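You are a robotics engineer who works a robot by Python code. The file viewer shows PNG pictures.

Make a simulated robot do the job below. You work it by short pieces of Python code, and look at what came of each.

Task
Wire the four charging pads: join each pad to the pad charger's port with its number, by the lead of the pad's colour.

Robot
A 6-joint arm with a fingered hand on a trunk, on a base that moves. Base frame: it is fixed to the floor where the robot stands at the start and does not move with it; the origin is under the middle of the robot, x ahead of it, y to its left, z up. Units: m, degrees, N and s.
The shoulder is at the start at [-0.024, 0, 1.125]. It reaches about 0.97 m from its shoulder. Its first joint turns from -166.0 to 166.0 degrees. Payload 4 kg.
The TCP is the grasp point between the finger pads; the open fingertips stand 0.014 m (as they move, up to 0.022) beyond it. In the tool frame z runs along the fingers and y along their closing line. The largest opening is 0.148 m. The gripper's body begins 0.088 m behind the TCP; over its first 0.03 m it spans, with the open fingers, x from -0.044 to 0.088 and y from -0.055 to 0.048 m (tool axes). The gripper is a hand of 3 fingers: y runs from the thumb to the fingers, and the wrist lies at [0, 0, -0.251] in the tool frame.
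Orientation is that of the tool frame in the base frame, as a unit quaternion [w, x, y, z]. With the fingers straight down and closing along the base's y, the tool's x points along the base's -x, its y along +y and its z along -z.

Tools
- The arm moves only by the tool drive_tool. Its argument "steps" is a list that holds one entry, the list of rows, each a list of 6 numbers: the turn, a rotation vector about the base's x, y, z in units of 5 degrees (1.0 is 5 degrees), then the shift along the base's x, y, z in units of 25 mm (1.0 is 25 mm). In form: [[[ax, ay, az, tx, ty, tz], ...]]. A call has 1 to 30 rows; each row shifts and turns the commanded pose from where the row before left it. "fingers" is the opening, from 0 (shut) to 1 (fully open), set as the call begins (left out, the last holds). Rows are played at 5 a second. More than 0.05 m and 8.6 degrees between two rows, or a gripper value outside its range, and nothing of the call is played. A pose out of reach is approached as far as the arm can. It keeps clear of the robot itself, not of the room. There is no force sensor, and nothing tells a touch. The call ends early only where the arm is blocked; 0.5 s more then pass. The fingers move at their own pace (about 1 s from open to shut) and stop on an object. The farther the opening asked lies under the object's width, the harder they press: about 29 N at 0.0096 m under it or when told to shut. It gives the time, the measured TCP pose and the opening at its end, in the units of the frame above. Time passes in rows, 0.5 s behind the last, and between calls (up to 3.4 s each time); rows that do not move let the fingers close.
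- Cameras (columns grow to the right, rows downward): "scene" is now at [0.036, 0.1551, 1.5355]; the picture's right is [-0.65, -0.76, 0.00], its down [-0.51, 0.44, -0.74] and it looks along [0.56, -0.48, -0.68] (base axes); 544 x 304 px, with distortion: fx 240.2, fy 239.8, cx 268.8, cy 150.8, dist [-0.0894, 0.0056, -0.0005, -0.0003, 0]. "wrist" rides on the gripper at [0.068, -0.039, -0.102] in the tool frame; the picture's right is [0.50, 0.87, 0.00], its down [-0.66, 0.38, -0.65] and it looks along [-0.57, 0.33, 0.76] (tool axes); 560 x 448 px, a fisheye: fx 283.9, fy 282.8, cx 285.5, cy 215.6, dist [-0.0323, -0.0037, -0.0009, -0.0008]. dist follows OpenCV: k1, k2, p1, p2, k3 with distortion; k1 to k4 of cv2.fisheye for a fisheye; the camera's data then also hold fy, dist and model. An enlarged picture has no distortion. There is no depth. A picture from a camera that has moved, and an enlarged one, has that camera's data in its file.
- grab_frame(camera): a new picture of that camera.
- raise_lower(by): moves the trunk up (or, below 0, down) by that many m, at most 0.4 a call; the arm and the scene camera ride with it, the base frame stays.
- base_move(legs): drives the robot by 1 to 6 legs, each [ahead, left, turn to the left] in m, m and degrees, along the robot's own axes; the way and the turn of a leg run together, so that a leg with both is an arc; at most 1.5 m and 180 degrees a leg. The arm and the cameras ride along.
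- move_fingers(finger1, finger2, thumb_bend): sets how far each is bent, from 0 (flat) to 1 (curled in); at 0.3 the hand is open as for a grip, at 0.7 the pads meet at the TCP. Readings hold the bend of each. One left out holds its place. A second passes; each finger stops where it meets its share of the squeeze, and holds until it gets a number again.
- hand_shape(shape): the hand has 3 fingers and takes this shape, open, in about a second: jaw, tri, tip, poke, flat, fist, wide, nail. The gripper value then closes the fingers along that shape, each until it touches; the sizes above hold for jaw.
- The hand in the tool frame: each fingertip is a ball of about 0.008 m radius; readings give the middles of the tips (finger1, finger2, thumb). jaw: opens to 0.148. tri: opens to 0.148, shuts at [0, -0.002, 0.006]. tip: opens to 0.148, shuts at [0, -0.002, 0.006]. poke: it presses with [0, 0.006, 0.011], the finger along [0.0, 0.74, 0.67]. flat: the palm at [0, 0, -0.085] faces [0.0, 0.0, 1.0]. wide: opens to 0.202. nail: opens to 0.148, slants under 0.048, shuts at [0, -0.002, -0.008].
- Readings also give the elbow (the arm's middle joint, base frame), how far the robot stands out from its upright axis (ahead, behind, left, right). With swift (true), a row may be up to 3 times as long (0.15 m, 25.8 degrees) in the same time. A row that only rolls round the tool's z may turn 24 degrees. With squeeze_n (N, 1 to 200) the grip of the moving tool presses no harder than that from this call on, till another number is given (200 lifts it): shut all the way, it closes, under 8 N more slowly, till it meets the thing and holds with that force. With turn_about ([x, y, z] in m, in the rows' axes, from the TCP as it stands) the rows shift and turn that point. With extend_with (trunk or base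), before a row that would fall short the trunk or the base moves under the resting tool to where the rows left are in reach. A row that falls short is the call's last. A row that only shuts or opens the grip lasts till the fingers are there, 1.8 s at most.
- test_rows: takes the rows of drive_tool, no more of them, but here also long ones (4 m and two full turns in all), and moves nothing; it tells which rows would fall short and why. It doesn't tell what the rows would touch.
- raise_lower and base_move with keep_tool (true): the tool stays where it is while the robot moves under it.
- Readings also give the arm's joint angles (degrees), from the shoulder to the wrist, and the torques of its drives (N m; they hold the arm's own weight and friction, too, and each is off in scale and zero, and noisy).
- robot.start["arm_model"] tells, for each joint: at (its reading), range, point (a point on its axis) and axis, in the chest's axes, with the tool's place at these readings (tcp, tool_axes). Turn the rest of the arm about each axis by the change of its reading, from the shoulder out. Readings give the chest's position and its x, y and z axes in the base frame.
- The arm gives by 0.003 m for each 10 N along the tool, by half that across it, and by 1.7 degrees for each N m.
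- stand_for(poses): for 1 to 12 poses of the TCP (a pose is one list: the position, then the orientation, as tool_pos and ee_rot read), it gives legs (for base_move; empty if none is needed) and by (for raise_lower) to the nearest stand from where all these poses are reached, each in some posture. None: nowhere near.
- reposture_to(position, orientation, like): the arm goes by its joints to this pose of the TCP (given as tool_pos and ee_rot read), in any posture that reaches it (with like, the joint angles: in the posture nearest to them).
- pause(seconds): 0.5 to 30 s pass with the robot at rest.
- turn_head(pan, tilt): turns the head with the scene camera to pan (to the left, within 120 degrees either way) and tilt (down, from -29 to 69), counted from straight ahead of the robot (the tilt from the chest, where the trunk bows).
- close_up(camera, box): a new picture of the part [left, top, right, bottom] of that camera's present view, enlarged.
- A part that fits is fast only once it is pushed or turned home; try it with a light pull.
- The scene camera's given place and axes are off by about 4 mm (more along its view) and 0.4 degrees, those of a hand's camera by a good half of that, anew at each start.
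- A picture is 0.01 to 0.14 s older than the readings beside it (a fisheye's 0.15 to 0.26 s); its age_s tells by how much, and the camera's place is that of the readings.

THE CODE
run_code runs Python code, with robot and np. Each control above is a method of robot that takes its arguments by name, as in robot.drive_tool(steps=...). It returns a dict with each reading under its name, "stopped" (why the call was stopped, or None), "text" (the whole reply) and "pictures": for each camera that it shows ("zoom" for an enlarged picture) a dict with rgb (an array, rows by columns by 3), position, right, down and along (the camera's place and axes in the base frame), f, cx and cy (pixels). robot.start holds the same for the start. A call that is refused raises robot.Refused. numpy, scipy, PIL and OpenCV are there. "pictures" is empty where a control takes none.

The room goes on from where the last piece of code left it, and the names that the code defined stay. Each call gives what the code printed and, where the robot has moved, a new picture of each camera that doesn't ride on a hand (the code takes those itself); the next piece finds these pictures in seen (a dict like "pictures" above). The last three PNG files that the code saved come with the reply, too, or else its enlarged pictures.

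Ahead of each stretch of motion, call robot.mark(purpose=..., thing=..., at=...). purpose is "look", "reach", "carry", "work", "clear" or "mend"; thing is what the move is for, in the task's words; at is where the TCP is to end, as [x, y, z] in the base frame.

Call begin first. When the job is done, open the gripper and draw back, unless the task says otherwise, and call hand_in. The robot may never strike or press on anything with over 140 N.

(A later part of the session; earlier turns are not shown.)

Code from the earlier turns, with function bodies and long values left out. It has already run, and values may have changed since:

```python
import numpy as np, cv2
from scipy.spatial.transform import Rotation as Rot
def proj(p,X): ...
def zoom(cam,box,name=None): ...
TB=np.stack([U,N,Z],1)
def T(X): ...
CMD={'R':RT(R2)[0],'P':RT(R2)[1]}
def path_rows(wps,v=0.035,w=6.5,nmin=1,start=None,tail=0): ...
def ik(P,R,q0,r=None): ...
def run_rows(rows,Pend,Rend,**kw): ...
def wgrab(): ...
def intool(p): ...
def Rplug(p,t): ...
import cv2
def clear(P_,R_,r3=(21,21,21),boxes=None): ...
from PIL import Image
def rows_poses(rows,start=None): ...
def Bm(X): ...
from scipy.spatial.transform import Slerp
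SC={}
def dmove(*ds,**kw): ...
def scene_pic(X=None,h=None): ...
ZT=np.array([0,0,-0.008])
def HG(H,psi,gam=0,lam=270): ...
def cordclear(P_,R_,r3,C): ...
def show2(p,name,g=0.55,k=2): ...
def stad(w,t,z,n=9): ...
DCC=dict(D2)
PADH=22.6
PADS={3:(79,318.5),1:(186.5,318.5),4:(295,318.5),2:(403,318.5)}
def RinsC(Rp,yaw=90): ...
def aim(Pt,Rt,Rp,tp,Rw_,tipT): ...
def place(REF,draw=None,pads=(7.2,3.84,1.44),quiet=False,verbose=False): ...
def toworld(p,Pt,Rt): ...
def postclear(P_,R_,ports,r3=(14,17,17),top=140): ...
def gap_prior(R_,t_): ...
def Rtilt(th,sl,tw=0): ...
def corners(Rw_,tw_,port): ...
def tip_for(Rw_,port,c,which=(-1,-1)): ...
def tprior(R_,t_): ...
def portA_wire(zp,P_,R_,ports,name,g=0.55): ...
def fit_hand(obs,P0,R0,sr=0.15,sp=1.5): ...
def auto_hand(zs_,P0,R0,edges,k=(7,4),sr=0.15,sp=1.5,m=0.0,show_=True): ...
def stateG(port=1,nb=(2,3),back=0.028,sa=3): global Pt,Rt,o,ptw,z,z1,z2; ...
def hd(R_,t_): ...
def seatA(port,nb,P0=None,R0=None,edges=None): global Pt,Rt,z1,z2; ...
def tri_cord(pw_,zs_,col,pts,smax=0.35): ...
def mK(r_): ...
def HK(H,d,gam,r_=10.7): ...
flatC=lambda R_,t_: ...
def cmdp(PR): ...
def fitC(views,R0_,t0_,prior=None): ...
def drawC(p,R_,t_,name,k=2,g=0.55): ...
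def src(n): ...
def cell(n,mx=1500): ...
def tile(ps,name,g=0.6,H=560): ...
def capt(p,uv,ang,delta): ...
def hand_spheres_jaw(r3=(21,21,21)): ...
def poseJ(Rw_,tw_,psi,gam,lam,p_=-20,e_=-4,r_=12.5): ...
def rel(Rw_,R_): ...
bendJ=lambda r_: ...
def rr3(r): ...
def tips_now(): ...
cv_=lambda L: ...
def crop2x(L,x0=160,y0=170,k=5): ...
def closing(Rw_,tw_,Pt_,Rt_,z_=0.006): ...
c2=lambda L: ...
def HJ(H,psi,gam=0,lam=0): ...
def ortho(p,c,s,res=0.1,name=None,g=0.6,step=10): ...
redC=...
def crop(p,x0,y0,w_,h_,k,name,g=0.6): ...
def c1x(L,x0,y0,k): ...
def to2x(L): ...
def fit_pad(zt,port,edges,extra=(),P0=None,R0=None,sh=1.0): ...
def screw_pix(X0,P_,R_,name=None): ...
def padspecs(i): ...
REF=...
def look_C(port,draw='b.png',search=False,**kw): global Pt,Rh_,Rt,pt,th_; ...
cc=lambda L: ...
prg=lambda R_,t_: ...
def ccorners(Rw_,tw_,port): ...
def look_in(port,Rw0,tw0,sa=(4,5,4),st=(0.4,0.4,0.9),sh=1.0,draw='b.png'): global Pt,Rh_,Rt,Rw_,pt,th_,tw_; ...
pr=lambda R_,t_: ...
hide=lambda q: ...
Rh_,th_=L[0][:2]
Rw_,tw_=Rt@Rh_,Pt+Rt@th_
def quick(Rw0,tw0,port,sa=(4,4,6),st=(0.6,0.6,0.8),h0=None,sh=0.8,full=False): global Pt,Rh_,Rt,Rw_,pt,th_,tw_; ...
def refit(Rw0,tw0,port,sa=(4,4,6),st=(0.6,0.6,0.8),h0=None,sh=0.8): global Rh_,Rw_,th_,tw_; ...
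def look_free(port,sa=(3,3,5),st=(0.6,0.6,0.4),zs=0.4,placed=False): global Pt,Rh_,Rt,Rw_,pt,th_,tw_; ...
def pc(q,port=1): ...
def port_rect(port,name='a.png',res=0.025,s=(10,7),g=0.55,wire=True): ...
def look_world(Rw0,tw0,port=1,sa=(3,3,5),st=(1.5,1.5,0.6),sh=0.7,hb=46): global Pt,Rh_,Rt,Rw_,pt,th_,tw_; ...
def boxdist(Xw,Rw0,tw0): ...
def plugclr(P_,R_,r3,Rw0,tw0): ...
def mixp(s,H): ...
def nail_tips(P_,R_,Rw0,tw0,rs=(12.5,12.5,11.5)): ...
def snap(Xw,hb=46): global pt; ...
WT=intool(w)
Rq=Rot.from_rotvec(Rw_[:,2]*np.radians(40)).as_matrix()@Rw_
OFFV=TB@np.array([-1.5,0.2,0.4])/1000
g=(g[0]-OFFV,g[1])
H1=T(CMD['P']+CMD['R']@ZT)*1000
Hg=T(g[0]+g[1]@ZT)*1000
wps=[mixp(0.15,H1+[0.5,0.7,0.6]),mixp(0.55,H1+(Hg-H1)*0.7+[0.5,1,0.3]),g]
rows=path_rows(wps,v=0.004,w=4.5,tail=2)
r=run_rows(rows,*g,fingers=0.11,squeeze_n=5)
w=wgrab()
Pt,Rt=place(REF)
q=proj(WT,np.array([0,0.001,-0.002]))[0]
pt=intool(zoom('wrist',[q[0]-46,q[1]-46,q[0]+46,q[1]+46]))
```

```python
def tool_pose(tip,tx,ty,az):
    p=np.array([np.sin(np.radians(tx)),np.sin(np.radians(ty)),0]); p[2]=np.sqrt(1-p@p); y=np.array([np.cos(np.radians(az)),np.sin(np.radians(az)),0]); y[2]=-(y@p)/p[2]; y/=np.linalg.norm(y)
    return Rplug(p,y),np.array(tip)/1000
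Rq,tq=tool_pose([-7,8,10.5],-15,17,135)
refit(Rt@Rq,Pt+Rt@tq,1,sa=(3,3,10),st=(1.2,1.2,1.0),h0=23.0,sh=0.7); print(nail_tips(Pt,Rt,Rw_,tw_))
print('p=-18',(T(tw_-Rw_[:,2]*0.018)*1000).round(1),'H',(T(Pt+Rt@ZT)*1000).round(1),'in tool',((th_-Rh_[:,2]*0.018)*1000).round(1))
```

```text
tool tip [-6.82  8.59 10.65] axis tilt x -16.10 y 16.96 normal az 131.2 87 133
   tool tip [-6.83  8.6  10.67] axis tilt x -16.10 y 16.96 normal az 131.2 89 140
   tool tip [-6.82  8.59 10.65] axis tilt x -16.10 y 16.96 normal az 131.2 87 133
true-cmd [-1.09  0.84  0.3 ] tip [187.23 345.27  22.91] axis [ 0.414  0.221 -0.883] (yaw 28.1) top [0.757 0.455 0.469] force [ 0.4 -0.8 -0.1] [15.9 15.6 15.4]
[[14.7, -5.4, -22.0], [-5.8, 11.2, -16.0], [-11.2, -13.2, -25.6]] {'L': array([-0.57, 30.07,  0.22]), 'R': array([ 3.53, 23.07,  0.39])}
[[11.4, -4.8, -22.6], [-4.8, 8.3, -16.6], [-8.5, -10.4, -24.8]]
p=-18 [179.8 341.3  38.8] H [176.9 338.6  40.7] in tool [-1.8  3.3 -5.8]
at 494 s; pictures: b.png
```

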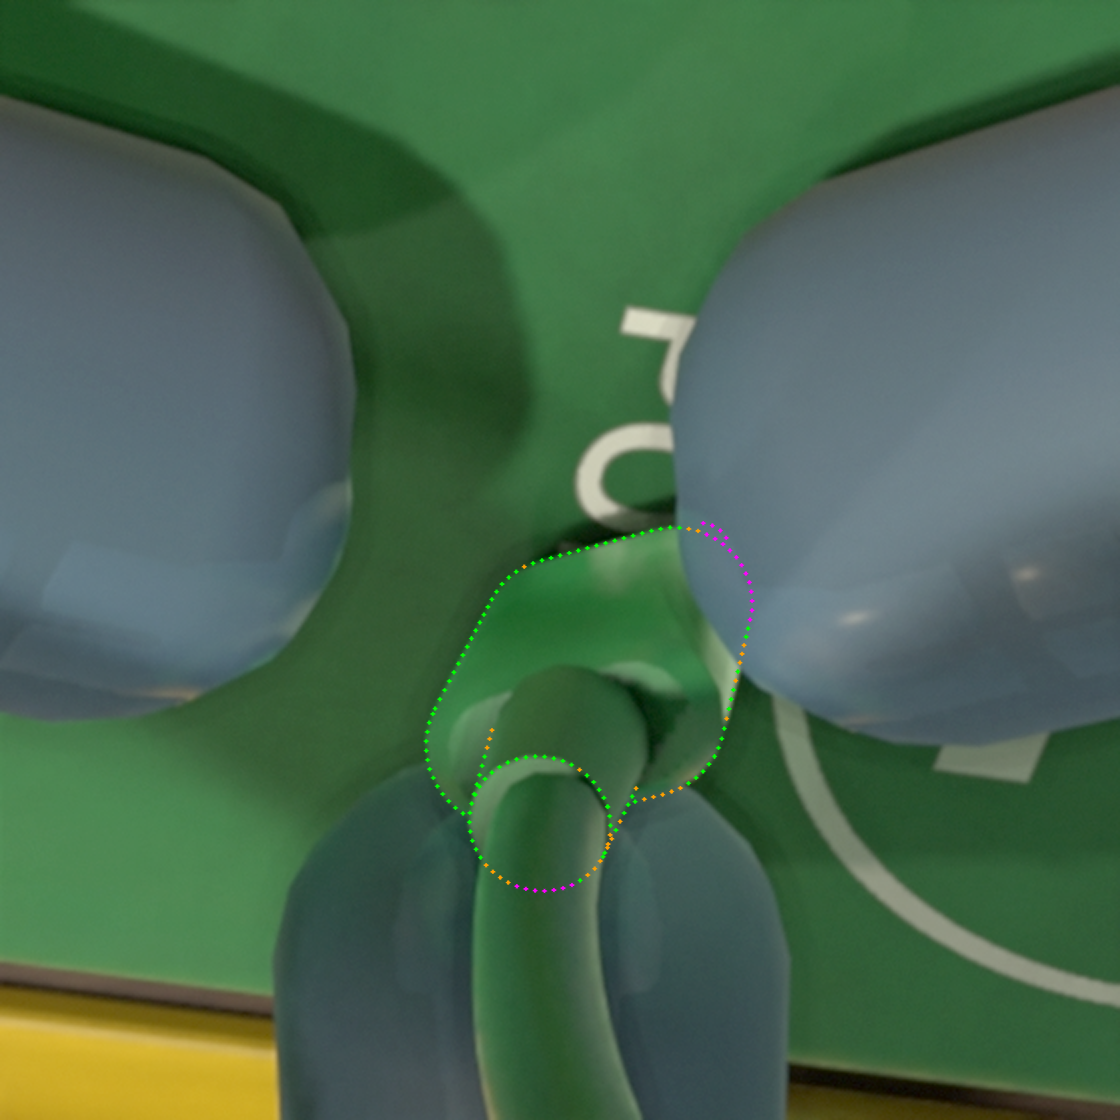

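```python
r=dmove([0.5,0.3,2.0],[1.0,-1.0,1.7],[1.5,-3.0,0.5],tail=3)
Pt,Rt=place(REF,quiet=True); q=proj(WT,np.array([0,0.001,-0.002]))[0]; pt=intool(zoom('wrist',[q[0]-46,q[1]-46,q[0]+46,q[1]+46]))
Image.fromarray(cv2.resize((255*(pt['rgb']/255.)**0.6).astype(np.uint8),None,fx=2,fy=2,interpolation=cv2.INTER_CUBIC)).save('a.png')
Rq,tq=tool_pose([-4,6,12.5],-10,11,115)
refit(Rt@Rq,Pt+Rt@tq,1,sa=(3,3,15),st=(1.5,1.5,1.2),sh=2.0); print(nail_tips(Pt,Rt,Rw_,tw_))
```

```text
t 495.1 tcp(T) [182.9015 336.3433  36.5   ] err mm(T) [ 1.3957  2.0075 -0.1195] rot err [ 0.2237 -0.1175 -0.0702] stopped None
 bend [0.71, 0.71, 0.59] tips [[0.0136, 0.0082, -0.0071], [-0.0135, 0.0078, -0.0086], [-0.0001, -0.0154, -0.0076]] 
 q [-5.8, 65.9, 0.0, 41.2, -5.2, 64.0, 25.9] tau [0.96, -26.72, 0.57, -6.95, -0.08, -0.3, -0.06]
   tool tip [-1.91  6.46 14.61] axis tilt x -11.18 y 14.01 normal az 127.6 71 135
   tool tip [-2.29  6.4  14.53] axis tilt x -11.87 y 13.90 normal az 124.4 60 120
   tool tip [-0.87  5.98 13.52] axis tilt x -10.75 y 14.02 normal az 126.4 65 135
true-cmd [-0.28  0.8   0.89] tip [186.01 341.14  23.37] axis [ 0.322  0.2   -0.925] (yaw 31.9) top [0.761 0.526 0.379] force [ 0.2 -0.3 -0.9] [15.9 15.6 15.4]
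[[13.2, -1.0, -23.2], [-8.5, 14.9, -19.5], [-12.1, -10.6, -26.8]] {'L': array([-2.03, 25.8 ,  0.7 ]), 'R': array([ 2.54, 19.09,  0.84])}
[[9.8, -0.5, -24.0], [-7.3, 12.0, -19.8], [-9.6, -7.6, -26.2]]
at 495 s; pictures: scene, a.png, b.png
```

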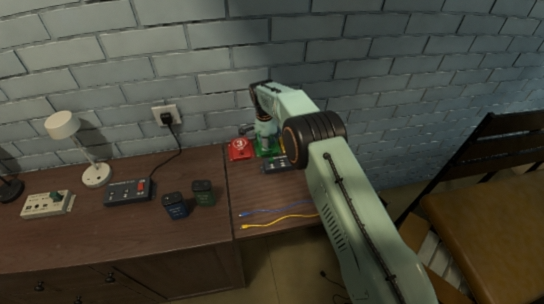

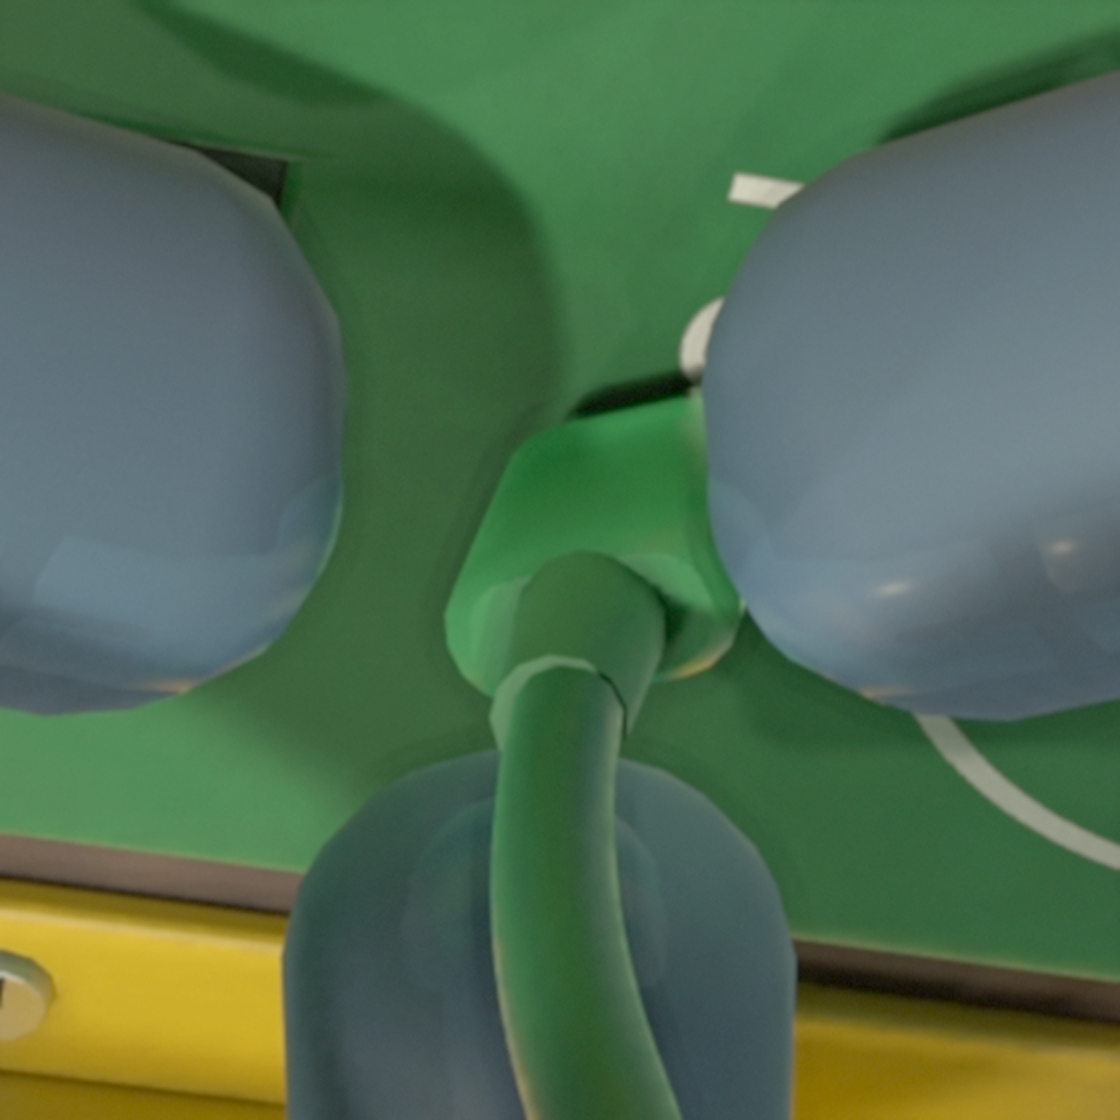

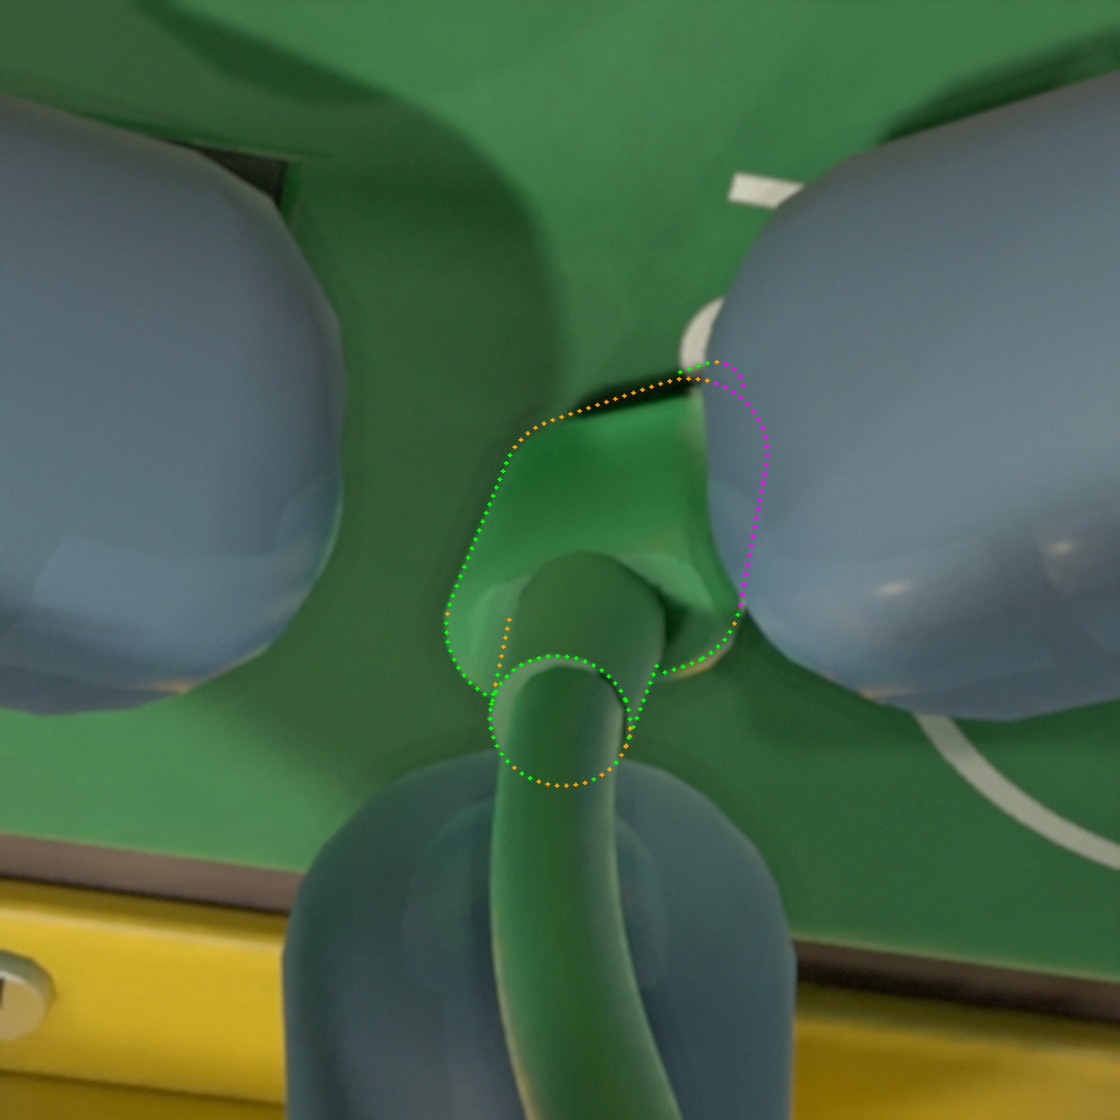

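```python
r=dmove([1.2,1.3,-2.0],[1.3,1.4,-2.0],tail=0)
r=dmove([0,0,0],tail=3,fingers=0.02,squeeze_n=6)
Pt,Rt=place(REF,quiet=True); q=proj(WT,np.array([0,0.001,-0.002]))[0]; pt=intool(zoom('wrist',[q[0]-46,q[1]-46,q[0]+46,q[1]+46]))
Image.fromarray(cv2.resize((255*(pt['rgb']/255.)**0.6).astype(np.uint8),None,fx=2,fy=2,interpolation=cv2.INTER_CUBIC)).save('a.png')
Rq,tq=tool_pose([-1.5,2,11],-5,6,135)
refit(Rt@Rq,Pt+Rt@tq,1,sa=(3,3,15),st=(1.5,1.5,1.0),h0=23.0,sh=1.0); print((tips_now()*1000).round(1))
```

```text
t 496.1 tcp(T) [186.0811 338.2566  31.4   ] err mm(T) [ 2.0753  1.2207 -1.2195] rot err [ 0.2237 -0.1175 -0.0702] stopped None
 bend [0.71, 0.71, 0.59] tips [[0.0136, 0.0082, -0.0071], [-0.0135, 0.0078, -0.0086], [0.0003, -0.0169, -0.008]] 
 q [-5.6, 66.9, 0.0, 39.9, -5.2, 64.3, 25.6] tau [1.73, -27.34, 0.42, -6.37, -0.23, -0.38, -0.06]
t 497.5 tcp(T) [186.2059 338.1902  31.4   ] err mm(T) [ 2.2002  1.1543 -1.2195] rot err [ 0.2237 -0.1175 -0.0702] stopped None
 bend [0.74, 0.73, 0.62] tips [[0.0089, 0.0051, -0.0095], [-0.0108, 0.006, -0.008], [-0.0001, -0.0112, -0.0091]] 
 q [-5.6, 66.9, 0.0, 39.9, -5.2, 64.3, 25.7] tau [1.2, -27.03, 0.45, -6.74, -0.1, -0.22, -0.11]
   tool tip [-1.53  0.29 10.45] axis tilt x 2.82 y 1.20 normal az 125.8 58 94
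   tool tip [-1.54  0.3  10.45] axis tilt x 2.82 y 1.23 normal az 125.6 58 94
   tool tip [-1.28 -0.02  9.8 ] axis tilt x 1.81 y 1.33 normal az 127.0 51 83
true-cmd [-0.48  0.11 -0.05] tip [185.78 337.27  22.25] axis [ 0.027  0.066 -0.997] (yaw 67.7) top [0.805 0.59  0.061] force [-0.1 -0.6 -0.9] [10.3 12.4 11.2]
[[12.3, -2.4, -19.3], [-3.2, 9.8, -18.8], [-4.5, -10.4, -19.7]] {'L': array([-2.37, 21.83, -0.2 ]), 'R': array([ 2.43, 15.3 , -0.5 ])}
[[  8.2   6.5  -8. ]
 [-10.9   7.4  -7.2]
 [ -0.8  -9.5  -8.1]]
at 498 s; pictures: scene, a.png, b.png
```

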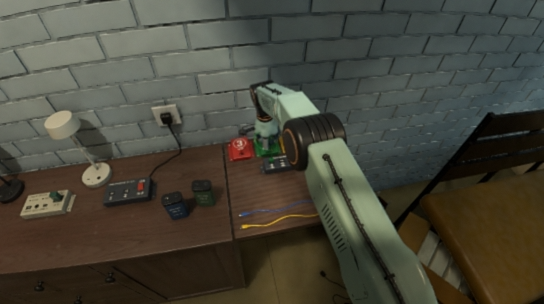

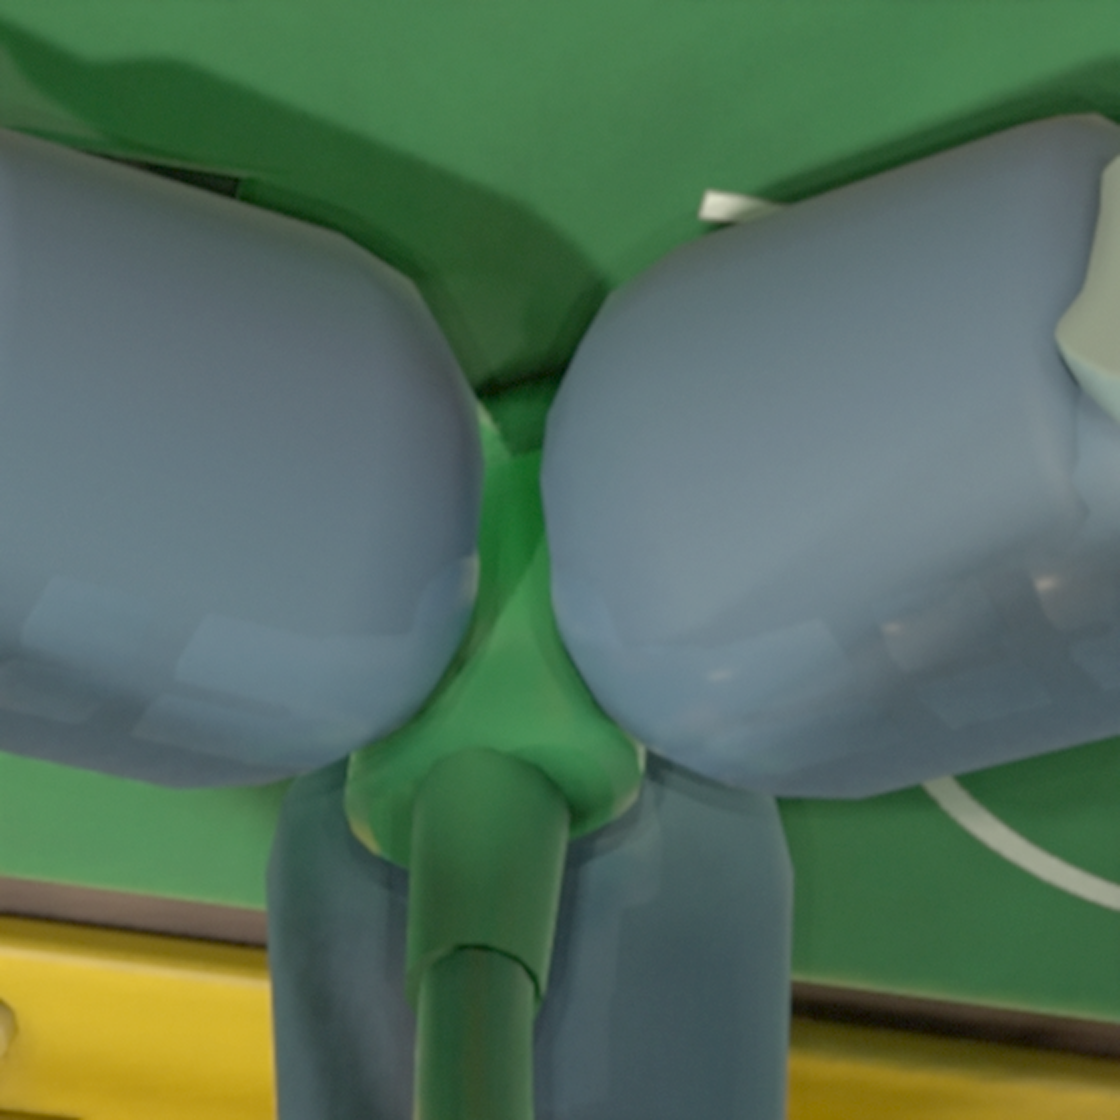

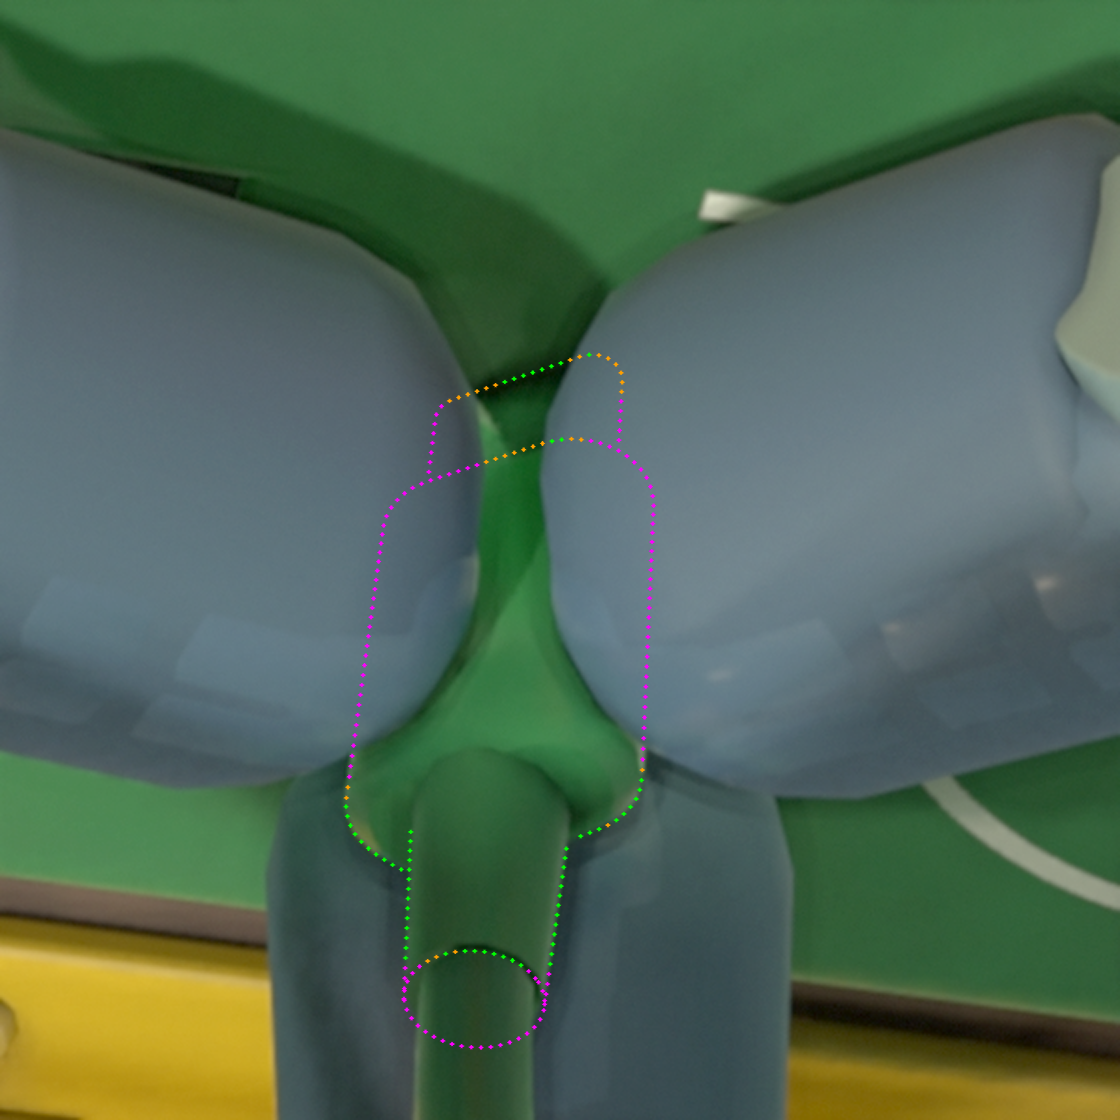

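```python
RpC,tpC=Rh_.copy(),th_-np.array([0,0,0.00035]); ZH=ZT
hov=aim(Pt,Rt,RpC,tpC,RinsC(None),[185.75,318.7,27.0]); print(ik(*hov,r['joint angles']),hov[1][:,2]@TB)
H1=T(CMD['P']+CMD['R']@ZT)*1000; Hg=T(hov[0]+hov[1]@ZT)*1000; sl=Slerp([0,1],Rot.from_matrix([CMD['R'],hov[1]]))
wps=[mixp(0.06,H1+[0,-0.5,4.5]),mixp(0.55,H1+(Hg-H1)*0.6+[0,0,4]),hov]
rows=path_rows(wps,v=0.006,w=8,tail=2)
for P_,R_ in rows_poses(rows): P_=P_+OFFV; print((T(P_+R_@tpC)*1000).round(1),clear(P_,R_,(11,12,11)),cordclear(P_,R_,(11,12,11),redC),postclear(P_,R_,[1],(11,12,11),110))
robot.mark(purpose='carry',thing="green lead's small plug back to pad 1's port",at=[float(x) for x in hov[0]])
r=run_rows(rows,*hov,squeeze_n=10)
w=wgrab(); Image.fromarray(w['rgb']).resize((1120,896),Image.LANCZOS).save('a.png')
s=scene_pic(); q=proj(s,Bm([186,318,35]))[0]; zs=zoom('scene',[q[0]-22,q[1]-14,q[0]+22,q[1]+14]); show2(zs,'c.png',0.6)
q=proj(WT,np.array([0,0.001,0.0]))[0]; pt=intool(zoom('wrist',[q[0]-46,q[1]-46,q[0]+46,q[1]+46]))
Image.fromarray(cv2.resize((255*(pt['rgb']/255.)**0.6).astype(np.uint8),None,fx=2,fy=2,interpolation=cv2.INTER_CUBIC)).save('b.png')
```

```text
(array([ -5.5,  62.3,   0. ,  48.6,  -4.2,  61.4, -28.6]), 0.0) [ 0.0507  0.0078 -0.9987]
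[184.7 337.1  25.3] {'pad1': (11.5, 38), 'table': 34.1} (-1.6, 33) {1: (32, 30)}
[184.7 335.3  27.5] {'pad1': (13.8, 38), 'table': 36.4} (-3.1, 33) {1: (31, 25)}
[184.8 332.4  28.4] {'pad1': (14.8, 0), 'table': 37.4} (-3.5, 33) {1: (29, 21)}
[184.8 329.4  29.1] {'table': 38.0} (-3.0, 33) {1: (27, 18)}
[184.8 326.5  29.4] {'table': 38.3} (-1.7, 33) {1: (26, 17)}
[184.8 324.   29. ] {'table': 37.9} (0.3, 33) {1: (27, 19)}
[184.8 321.7  28.3] {'pad1': (14.6, 0), 'table': 37.2} (1.8, 31) {1: (29, 23)}
[184.7 319.7  27.7] {'pad1': (14.0, 0), 'table': 36.6} (1.1, 31) {1: (31, 22)}
[184.7 318.7  27.4] {'pad1': (13.7, 0), 'table': 36.3} (1.0, 31) {1: (32, 20)}
[184.7 318.7  27.4] {'pad1': (13.7, 0), 'table': 36.3} (1.0, 31) {1: (32, 20)}
[184.7 318.7  27.4] {'pad1': (13.7, 0), 'table': 36.3} (1.0, 31) {1: (32, 20)}
t 499.8 tcp(T) [185.3988 318.5981  35.1   ] err mm(T) [ 0.7714  1.262  -1.9634] rot err [ 0.0281 -0.0318 -0.3457] stopped None
 bend [0.74, 0.73, 0.62] tips [[0.0083, 0.0034, -0.0084], [-0.0108, 0.006, -0.008], [-0.0001, -0.0112, -0.0091]] 
 q [-5.3, 62.9, 0.0, 47.6, -4.1, 61.9, -28.4] tau [1.01, -27.3, 0.01, -6.73, -0.07, -0.24, -0.06]
at 501 s; pictures: scene, a.png, c.png, b.png
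```

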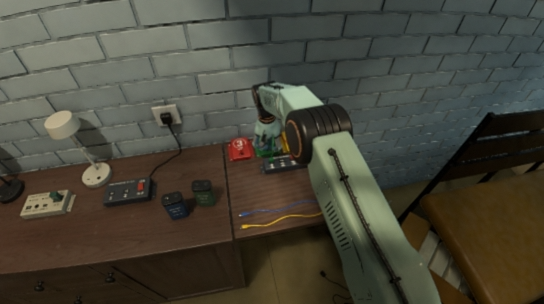

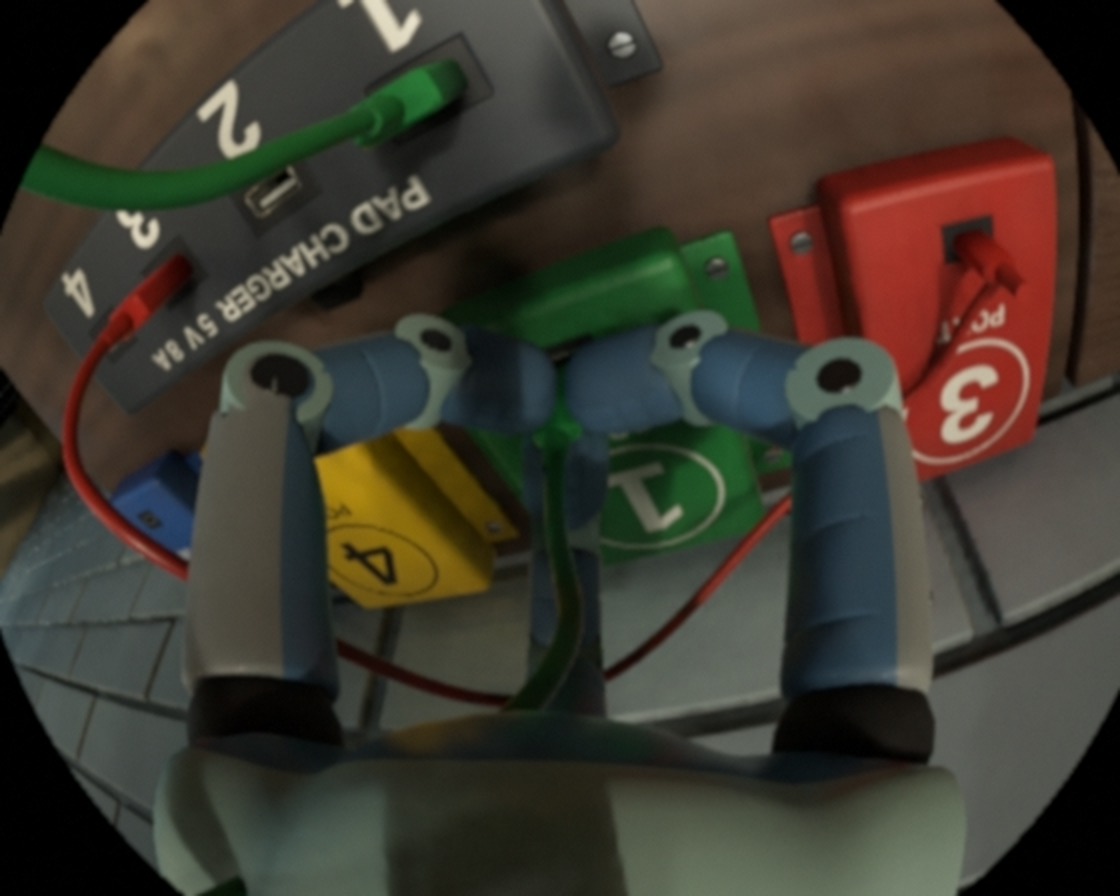

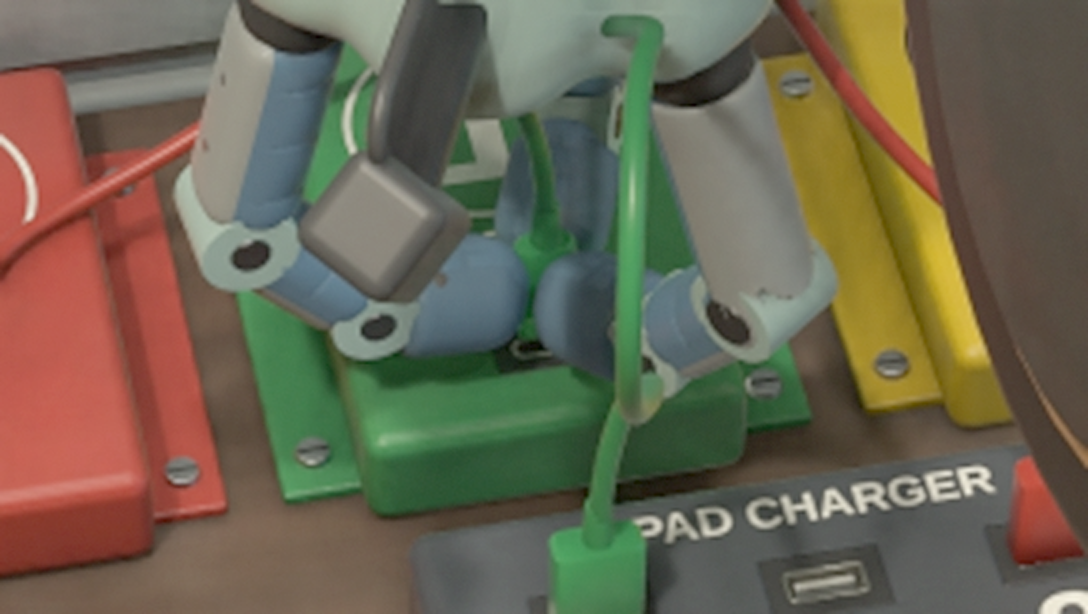

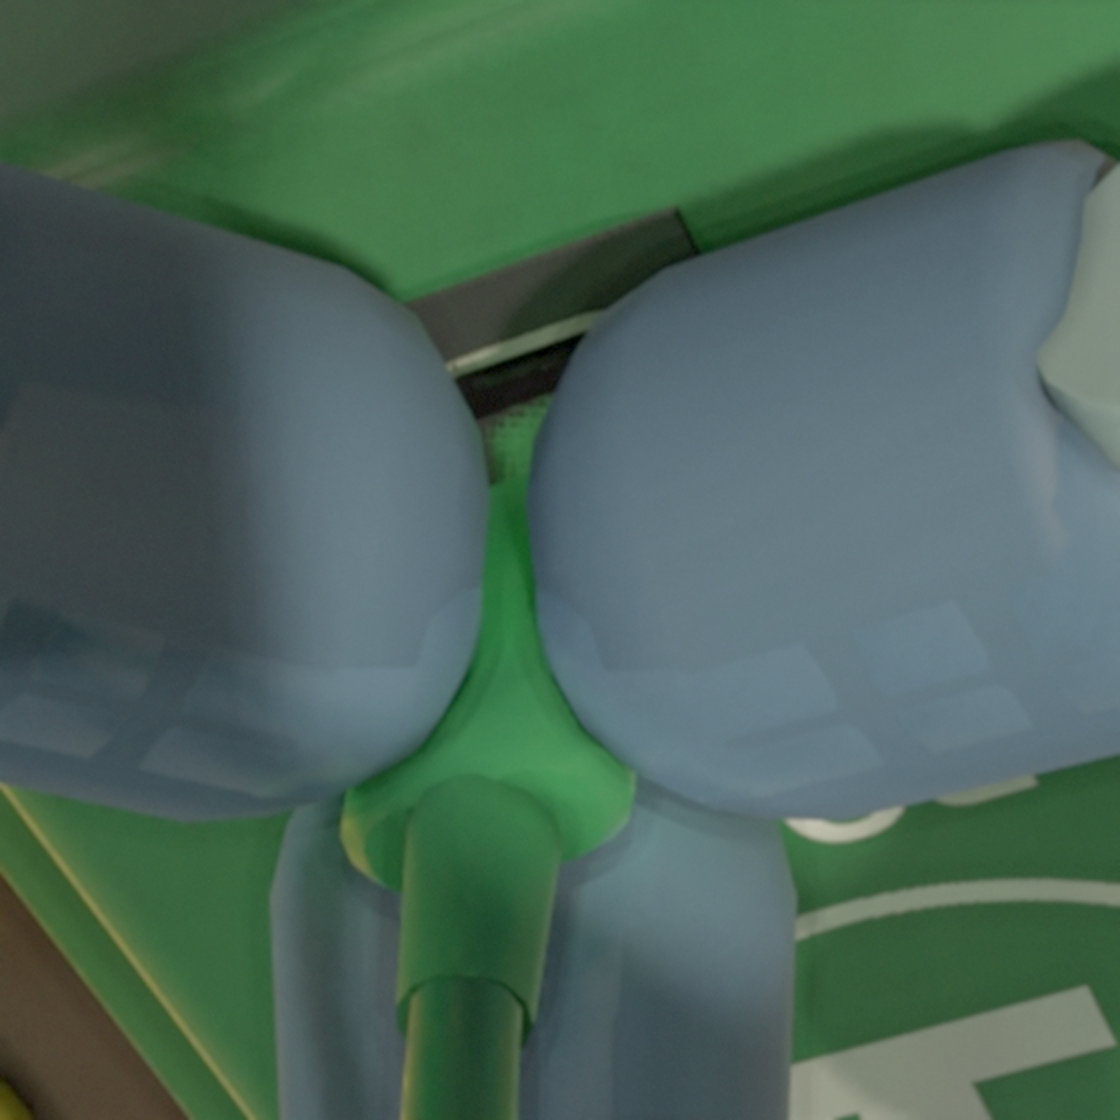

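```python
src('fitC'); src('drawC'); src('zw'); print(SC)
Pt,Rt=place(REF,'c.png')
look_free(1,sa=(2,2,4),st=(0.4,0.4,0.3),zs=0.3,placed=True); port_rect(1)
```

```text
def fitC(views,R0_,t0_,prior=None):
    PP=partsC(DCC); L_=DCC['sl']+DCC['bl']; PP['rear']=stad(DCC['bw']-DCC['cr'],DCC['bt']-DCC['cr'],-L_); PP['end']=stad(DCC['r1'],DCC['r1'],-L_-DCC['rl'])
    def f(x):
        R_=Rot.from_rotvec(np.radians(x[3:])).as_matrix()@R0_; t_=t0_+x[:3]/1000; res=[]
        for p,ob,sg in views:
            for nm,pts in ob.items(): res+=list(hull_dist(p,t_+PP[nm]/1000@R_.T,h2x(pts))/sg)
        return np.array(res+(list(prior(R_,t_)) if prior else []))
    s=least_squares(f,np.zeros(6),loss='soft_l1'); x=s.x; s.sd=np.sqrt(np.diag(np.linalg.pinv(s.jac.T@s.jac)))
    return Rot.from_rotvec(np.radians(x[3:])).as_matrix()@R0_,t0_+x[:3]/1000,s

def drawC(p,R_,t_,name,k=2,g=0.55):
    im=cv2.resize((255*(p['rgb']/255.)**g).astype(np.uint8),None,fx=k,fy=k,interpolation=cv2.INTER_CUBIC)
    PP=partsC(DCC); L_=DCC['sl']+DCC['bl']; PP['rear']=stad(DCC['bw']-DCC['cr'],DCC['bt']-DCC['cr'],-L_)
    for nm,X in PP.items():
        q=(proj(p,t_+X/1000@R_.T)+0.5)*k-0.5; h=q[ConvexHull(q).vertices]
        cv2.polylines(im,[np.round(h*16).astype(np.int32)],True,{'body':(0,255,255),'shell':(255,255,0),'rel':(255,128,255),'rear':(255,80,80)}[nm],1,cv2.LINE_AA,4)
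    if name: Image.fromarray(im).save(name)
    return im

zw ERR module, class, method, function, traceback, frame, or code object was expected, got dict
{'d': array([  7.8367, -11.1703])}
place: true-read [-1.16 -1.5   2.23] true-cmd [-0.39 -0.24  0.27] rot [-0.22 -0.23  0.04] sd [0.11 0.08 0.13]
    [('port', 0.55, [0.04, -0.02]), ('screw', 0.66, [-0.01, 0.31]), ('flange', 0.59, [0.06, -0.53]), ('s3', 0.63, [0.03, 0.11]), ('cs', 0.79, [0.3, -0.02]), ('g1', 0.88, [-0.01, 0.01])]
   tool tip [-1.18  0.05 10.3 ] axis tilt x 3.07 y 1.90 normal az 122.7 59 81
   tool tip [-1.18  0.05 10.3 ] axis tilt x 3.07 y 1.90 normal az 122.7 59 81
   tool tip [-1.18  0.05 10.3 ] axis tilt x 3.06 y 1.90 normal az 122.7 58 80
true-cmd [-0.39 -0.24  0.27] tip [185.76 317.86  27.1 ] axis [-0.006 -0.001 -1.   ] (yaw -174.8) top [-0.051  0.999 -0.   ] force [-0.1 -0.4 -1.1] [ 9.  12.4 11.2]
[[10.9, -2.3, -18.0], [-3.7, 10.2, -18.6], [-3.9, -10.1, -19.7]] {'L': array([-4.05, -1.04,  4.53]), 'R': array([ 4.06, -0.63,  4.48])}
at 503 s; pictures: b.png, c.png, a.png
```

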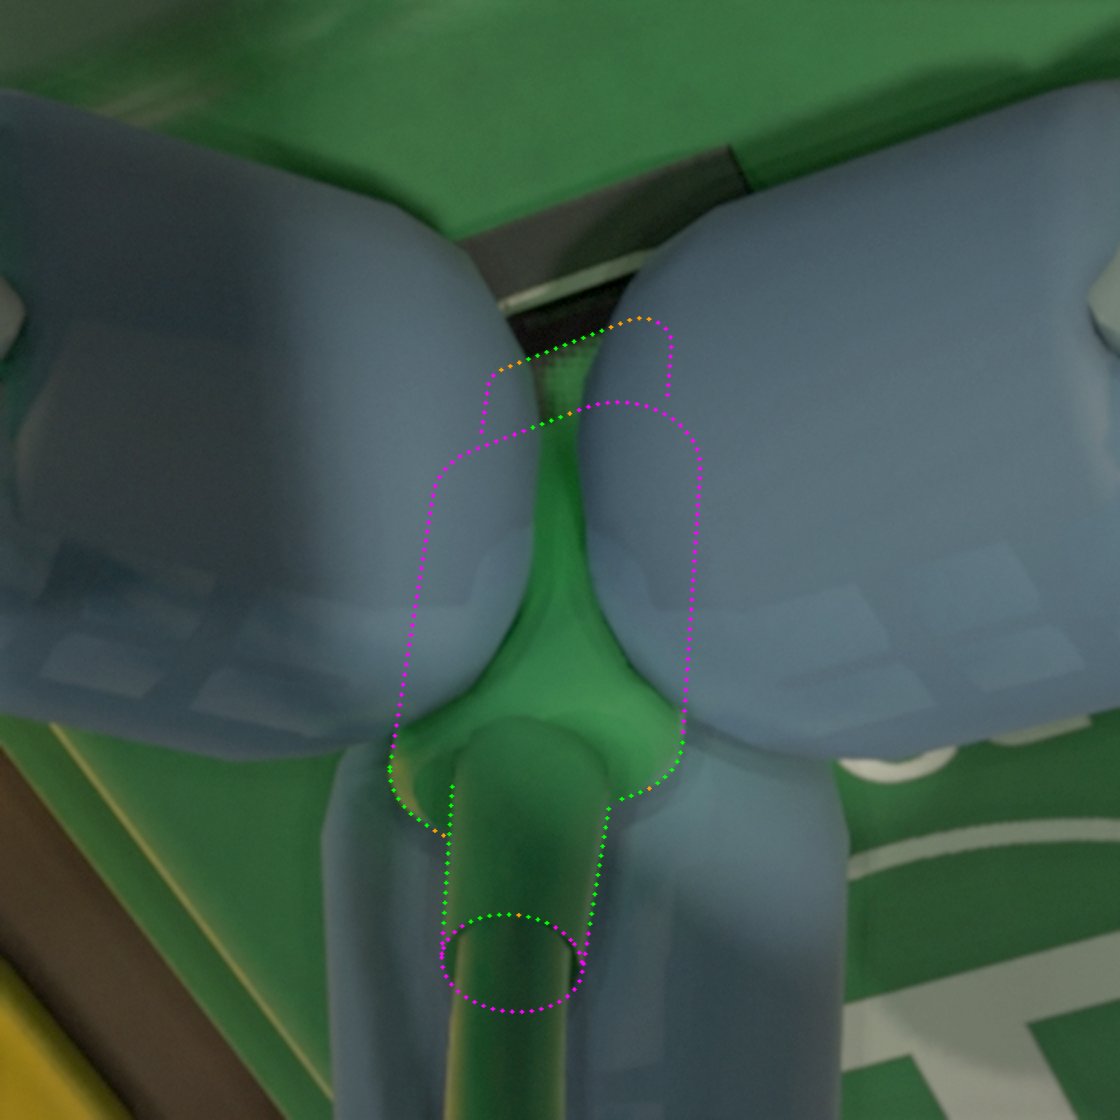

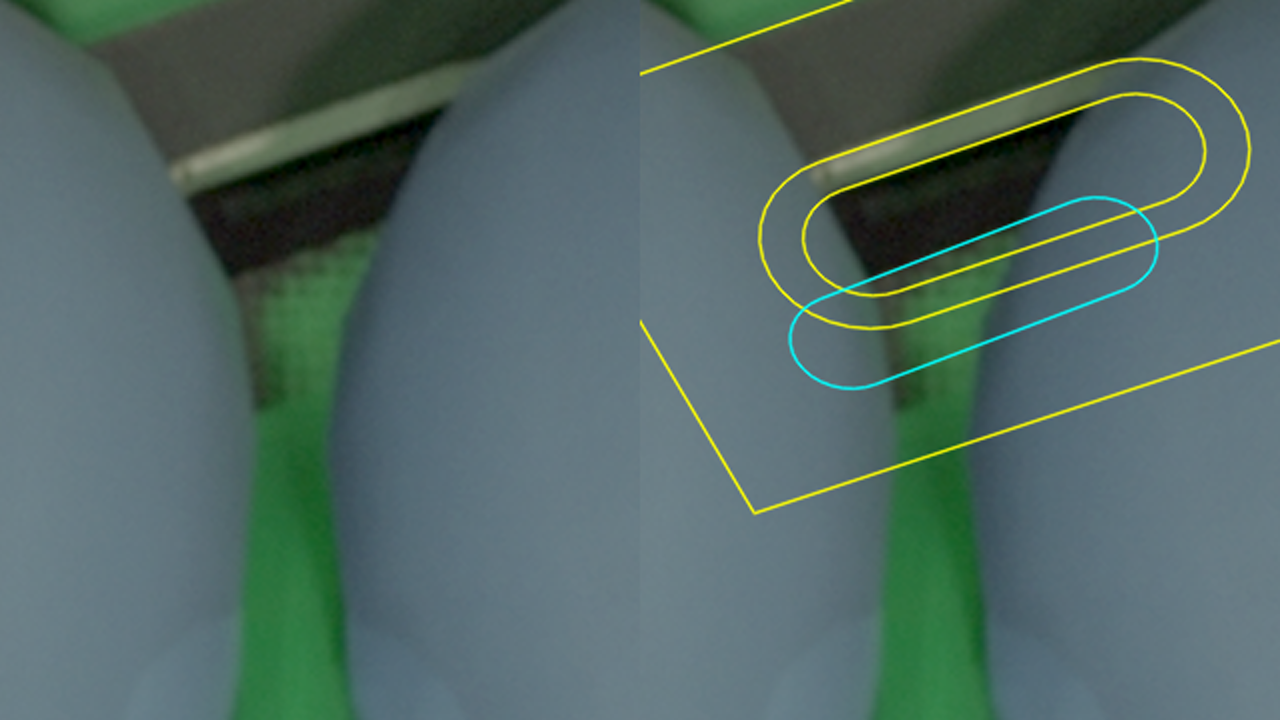

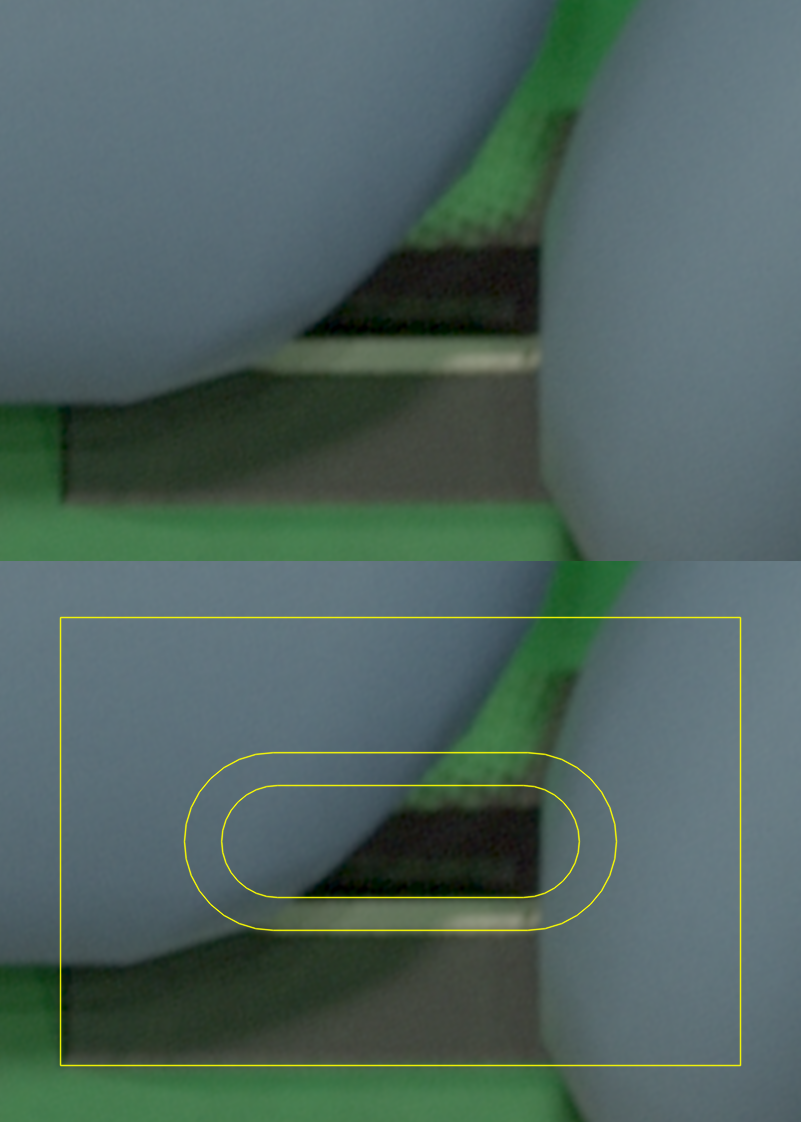

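```python
def scene_check(port,Rw0,tw0,name='a.png',h=9,k=8):
    s=scene_pic(); c=np.r_[PADS[port][0]+0.15,PADS[port][1],PADH]; q=proj(s,Bm(c+[0,0,12]))[0]
    acc=None
    z=dict(zoom('scene',[q[0]-45,q[1]-25,q[0]+45,q[1]+25])); z['position']=np.array(s['position']); globals()['ZS']=z
    q=proj(z,Bm(c+[0,0,12]))[0]; x0,y0=int(q[0])-32,int(q[1])-42; im=(255*(z['rgb'][y0:y0+84,x0:x0+64]/255.)**0.55).astype(np.uint8); im=cv2.resize(im,None,fx=k,fy=k,interpolation=cv2.INTER_CUBIC); J=im.copy()
    def poly(X,col): cv2.polylines(J,[np.round(((proj(z,X)-[x0,y0]+.5)*k-.5)*16).astype(np.int32)],True,col,1,cv2.LINE_AA,4)
    for L in [np.array([[a*8.5,b*5.6,0] for a,b in ((1,1),(-1,1),(-1,-1),(1,-1))]),stad(5.4,2.22,0)]: poly(Bm(L+c),(255,255,0))
    L_=DCC['sl']+DCC['bl']
    for X in (stad(DCC['sw'],DCC['st'],0),stad(DCC['bw'],DCC['bt'],-DCC['sl']),stad(DCC['bw'],DCC['bt'],-L_+1),stad(DCC['r1'],DCC['r1'],-L_-DCC['rl'])): poly(tw0+X/1000@Rw0.T,(0,255,255))
    Image.fromarray(np.hstack([im,J])).save(name)
scene_check(1,Rw_,tw_)
```

```text
at 503 s; pictures: a.png
```

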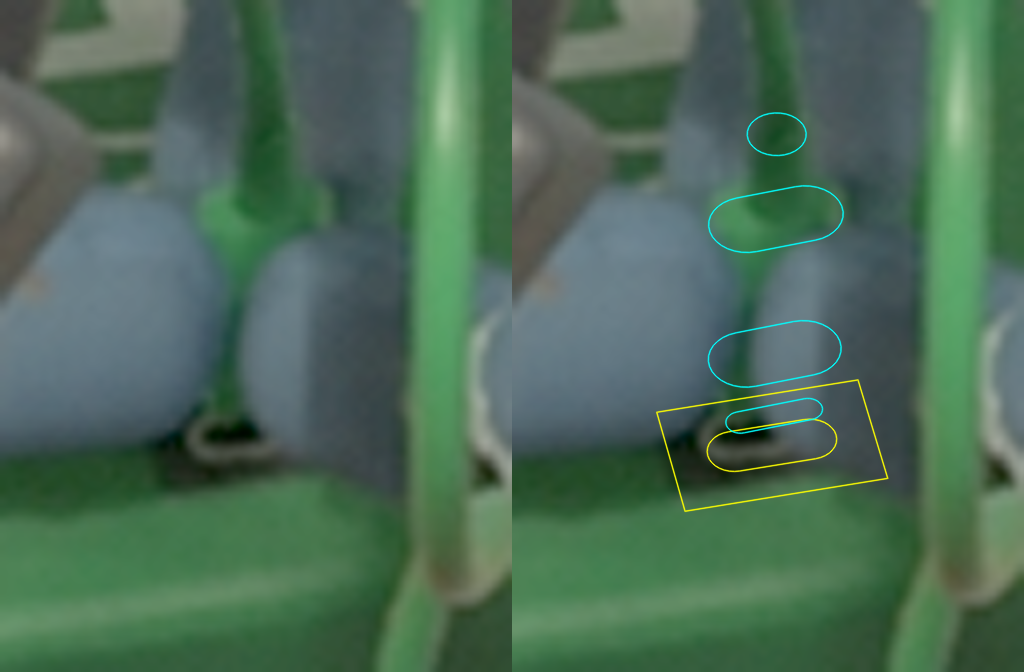

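```python
s=scene_pic(); c=np.r_[PADS[1][0]+0.15,PADS[1][1],PADH]; q=proj(s,Bm(c+[0,0,12]))[0]
A=[zoom('scene',[q[0]-45,q[1]-25,q[0]+45,q[1]+25]) for _ in range(4)]; z=dict(A[0]); z['rgb']=np.mean([a['rgb'] for a in A],0); z['position']=np.array(s['position']); print(z['rgb'].shape,z['f'])
tiles=[]
pts={'scrL':(143.8,317.65,3.7),'scrR':(227.4,317.65,3.7),'plate':tuple(c+[-6,-2,0]),'rear':tuple(T(tw_-Rw_[:,2]*0.024)*1000),'Atop':(179.5,246.3,57.5)}
for nm,X in pts.items():
    q=proj(z,Bm(X))[0]; k=14; x0,y0=int(q[0])-13,int(q[1])-13
    if y0+26>z['rgb'].shape[0]: continue
    im=cv2.resize((255*(z['rgb'][y0:y0+26,x0:x0+26]/255.)**0.55).astype(np.uint8),None,fx=k,fy=k,interpolation=cv2.INTER_CUBIC); J=im.copy()
    def poly(X,col): cv2.polylines(J,[np.round(((proj(z,X)-[x0,y0]+.5)*k-.5)*16).astype(np.int32)],True,col,1,cv2.LINE_AA,4)
    if nm.startswith('scr'): poly(Bm(stad(2.9,2.9,0)+X),(255,255,0))
    if nm=='plate':
        for L in [np.array([[a*8.5,b*5.6,0] for a,b in ((1,1),(-1,1),(-1,-1),(1,-1))]),stad(5.4,2.22,0)]: poly(Bm(L+c),(255,255,0))
        poly(tw_+stad(DCC['sw'],DCC['st'],0)/1000@Rw_.T,(0,255,255))
    if nm=='rear': poly(tw_+stad(DCC['bw'],DCC['bt'],-23.5)/1000@Rw_.T,(0,255,255)); poly(tw_+stad(2.8,2.8,-24.5)/1000@Rw_.T,(0,255,255))
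    tiles.append(np.vstack([im,J]))
Image.fromarray(np.hstack(tiles)).save('a.png'); print((T(z['position'])*1000).round(1), (T(toworld(pt,Pt,Rt)['position'])*1000).round(1))
```

```text
(307, 544, 3) 1445.2
[  49.8 -304.1  728.1] [145.7 247.2 137.3]
at 503 s; pictures: a.png
```

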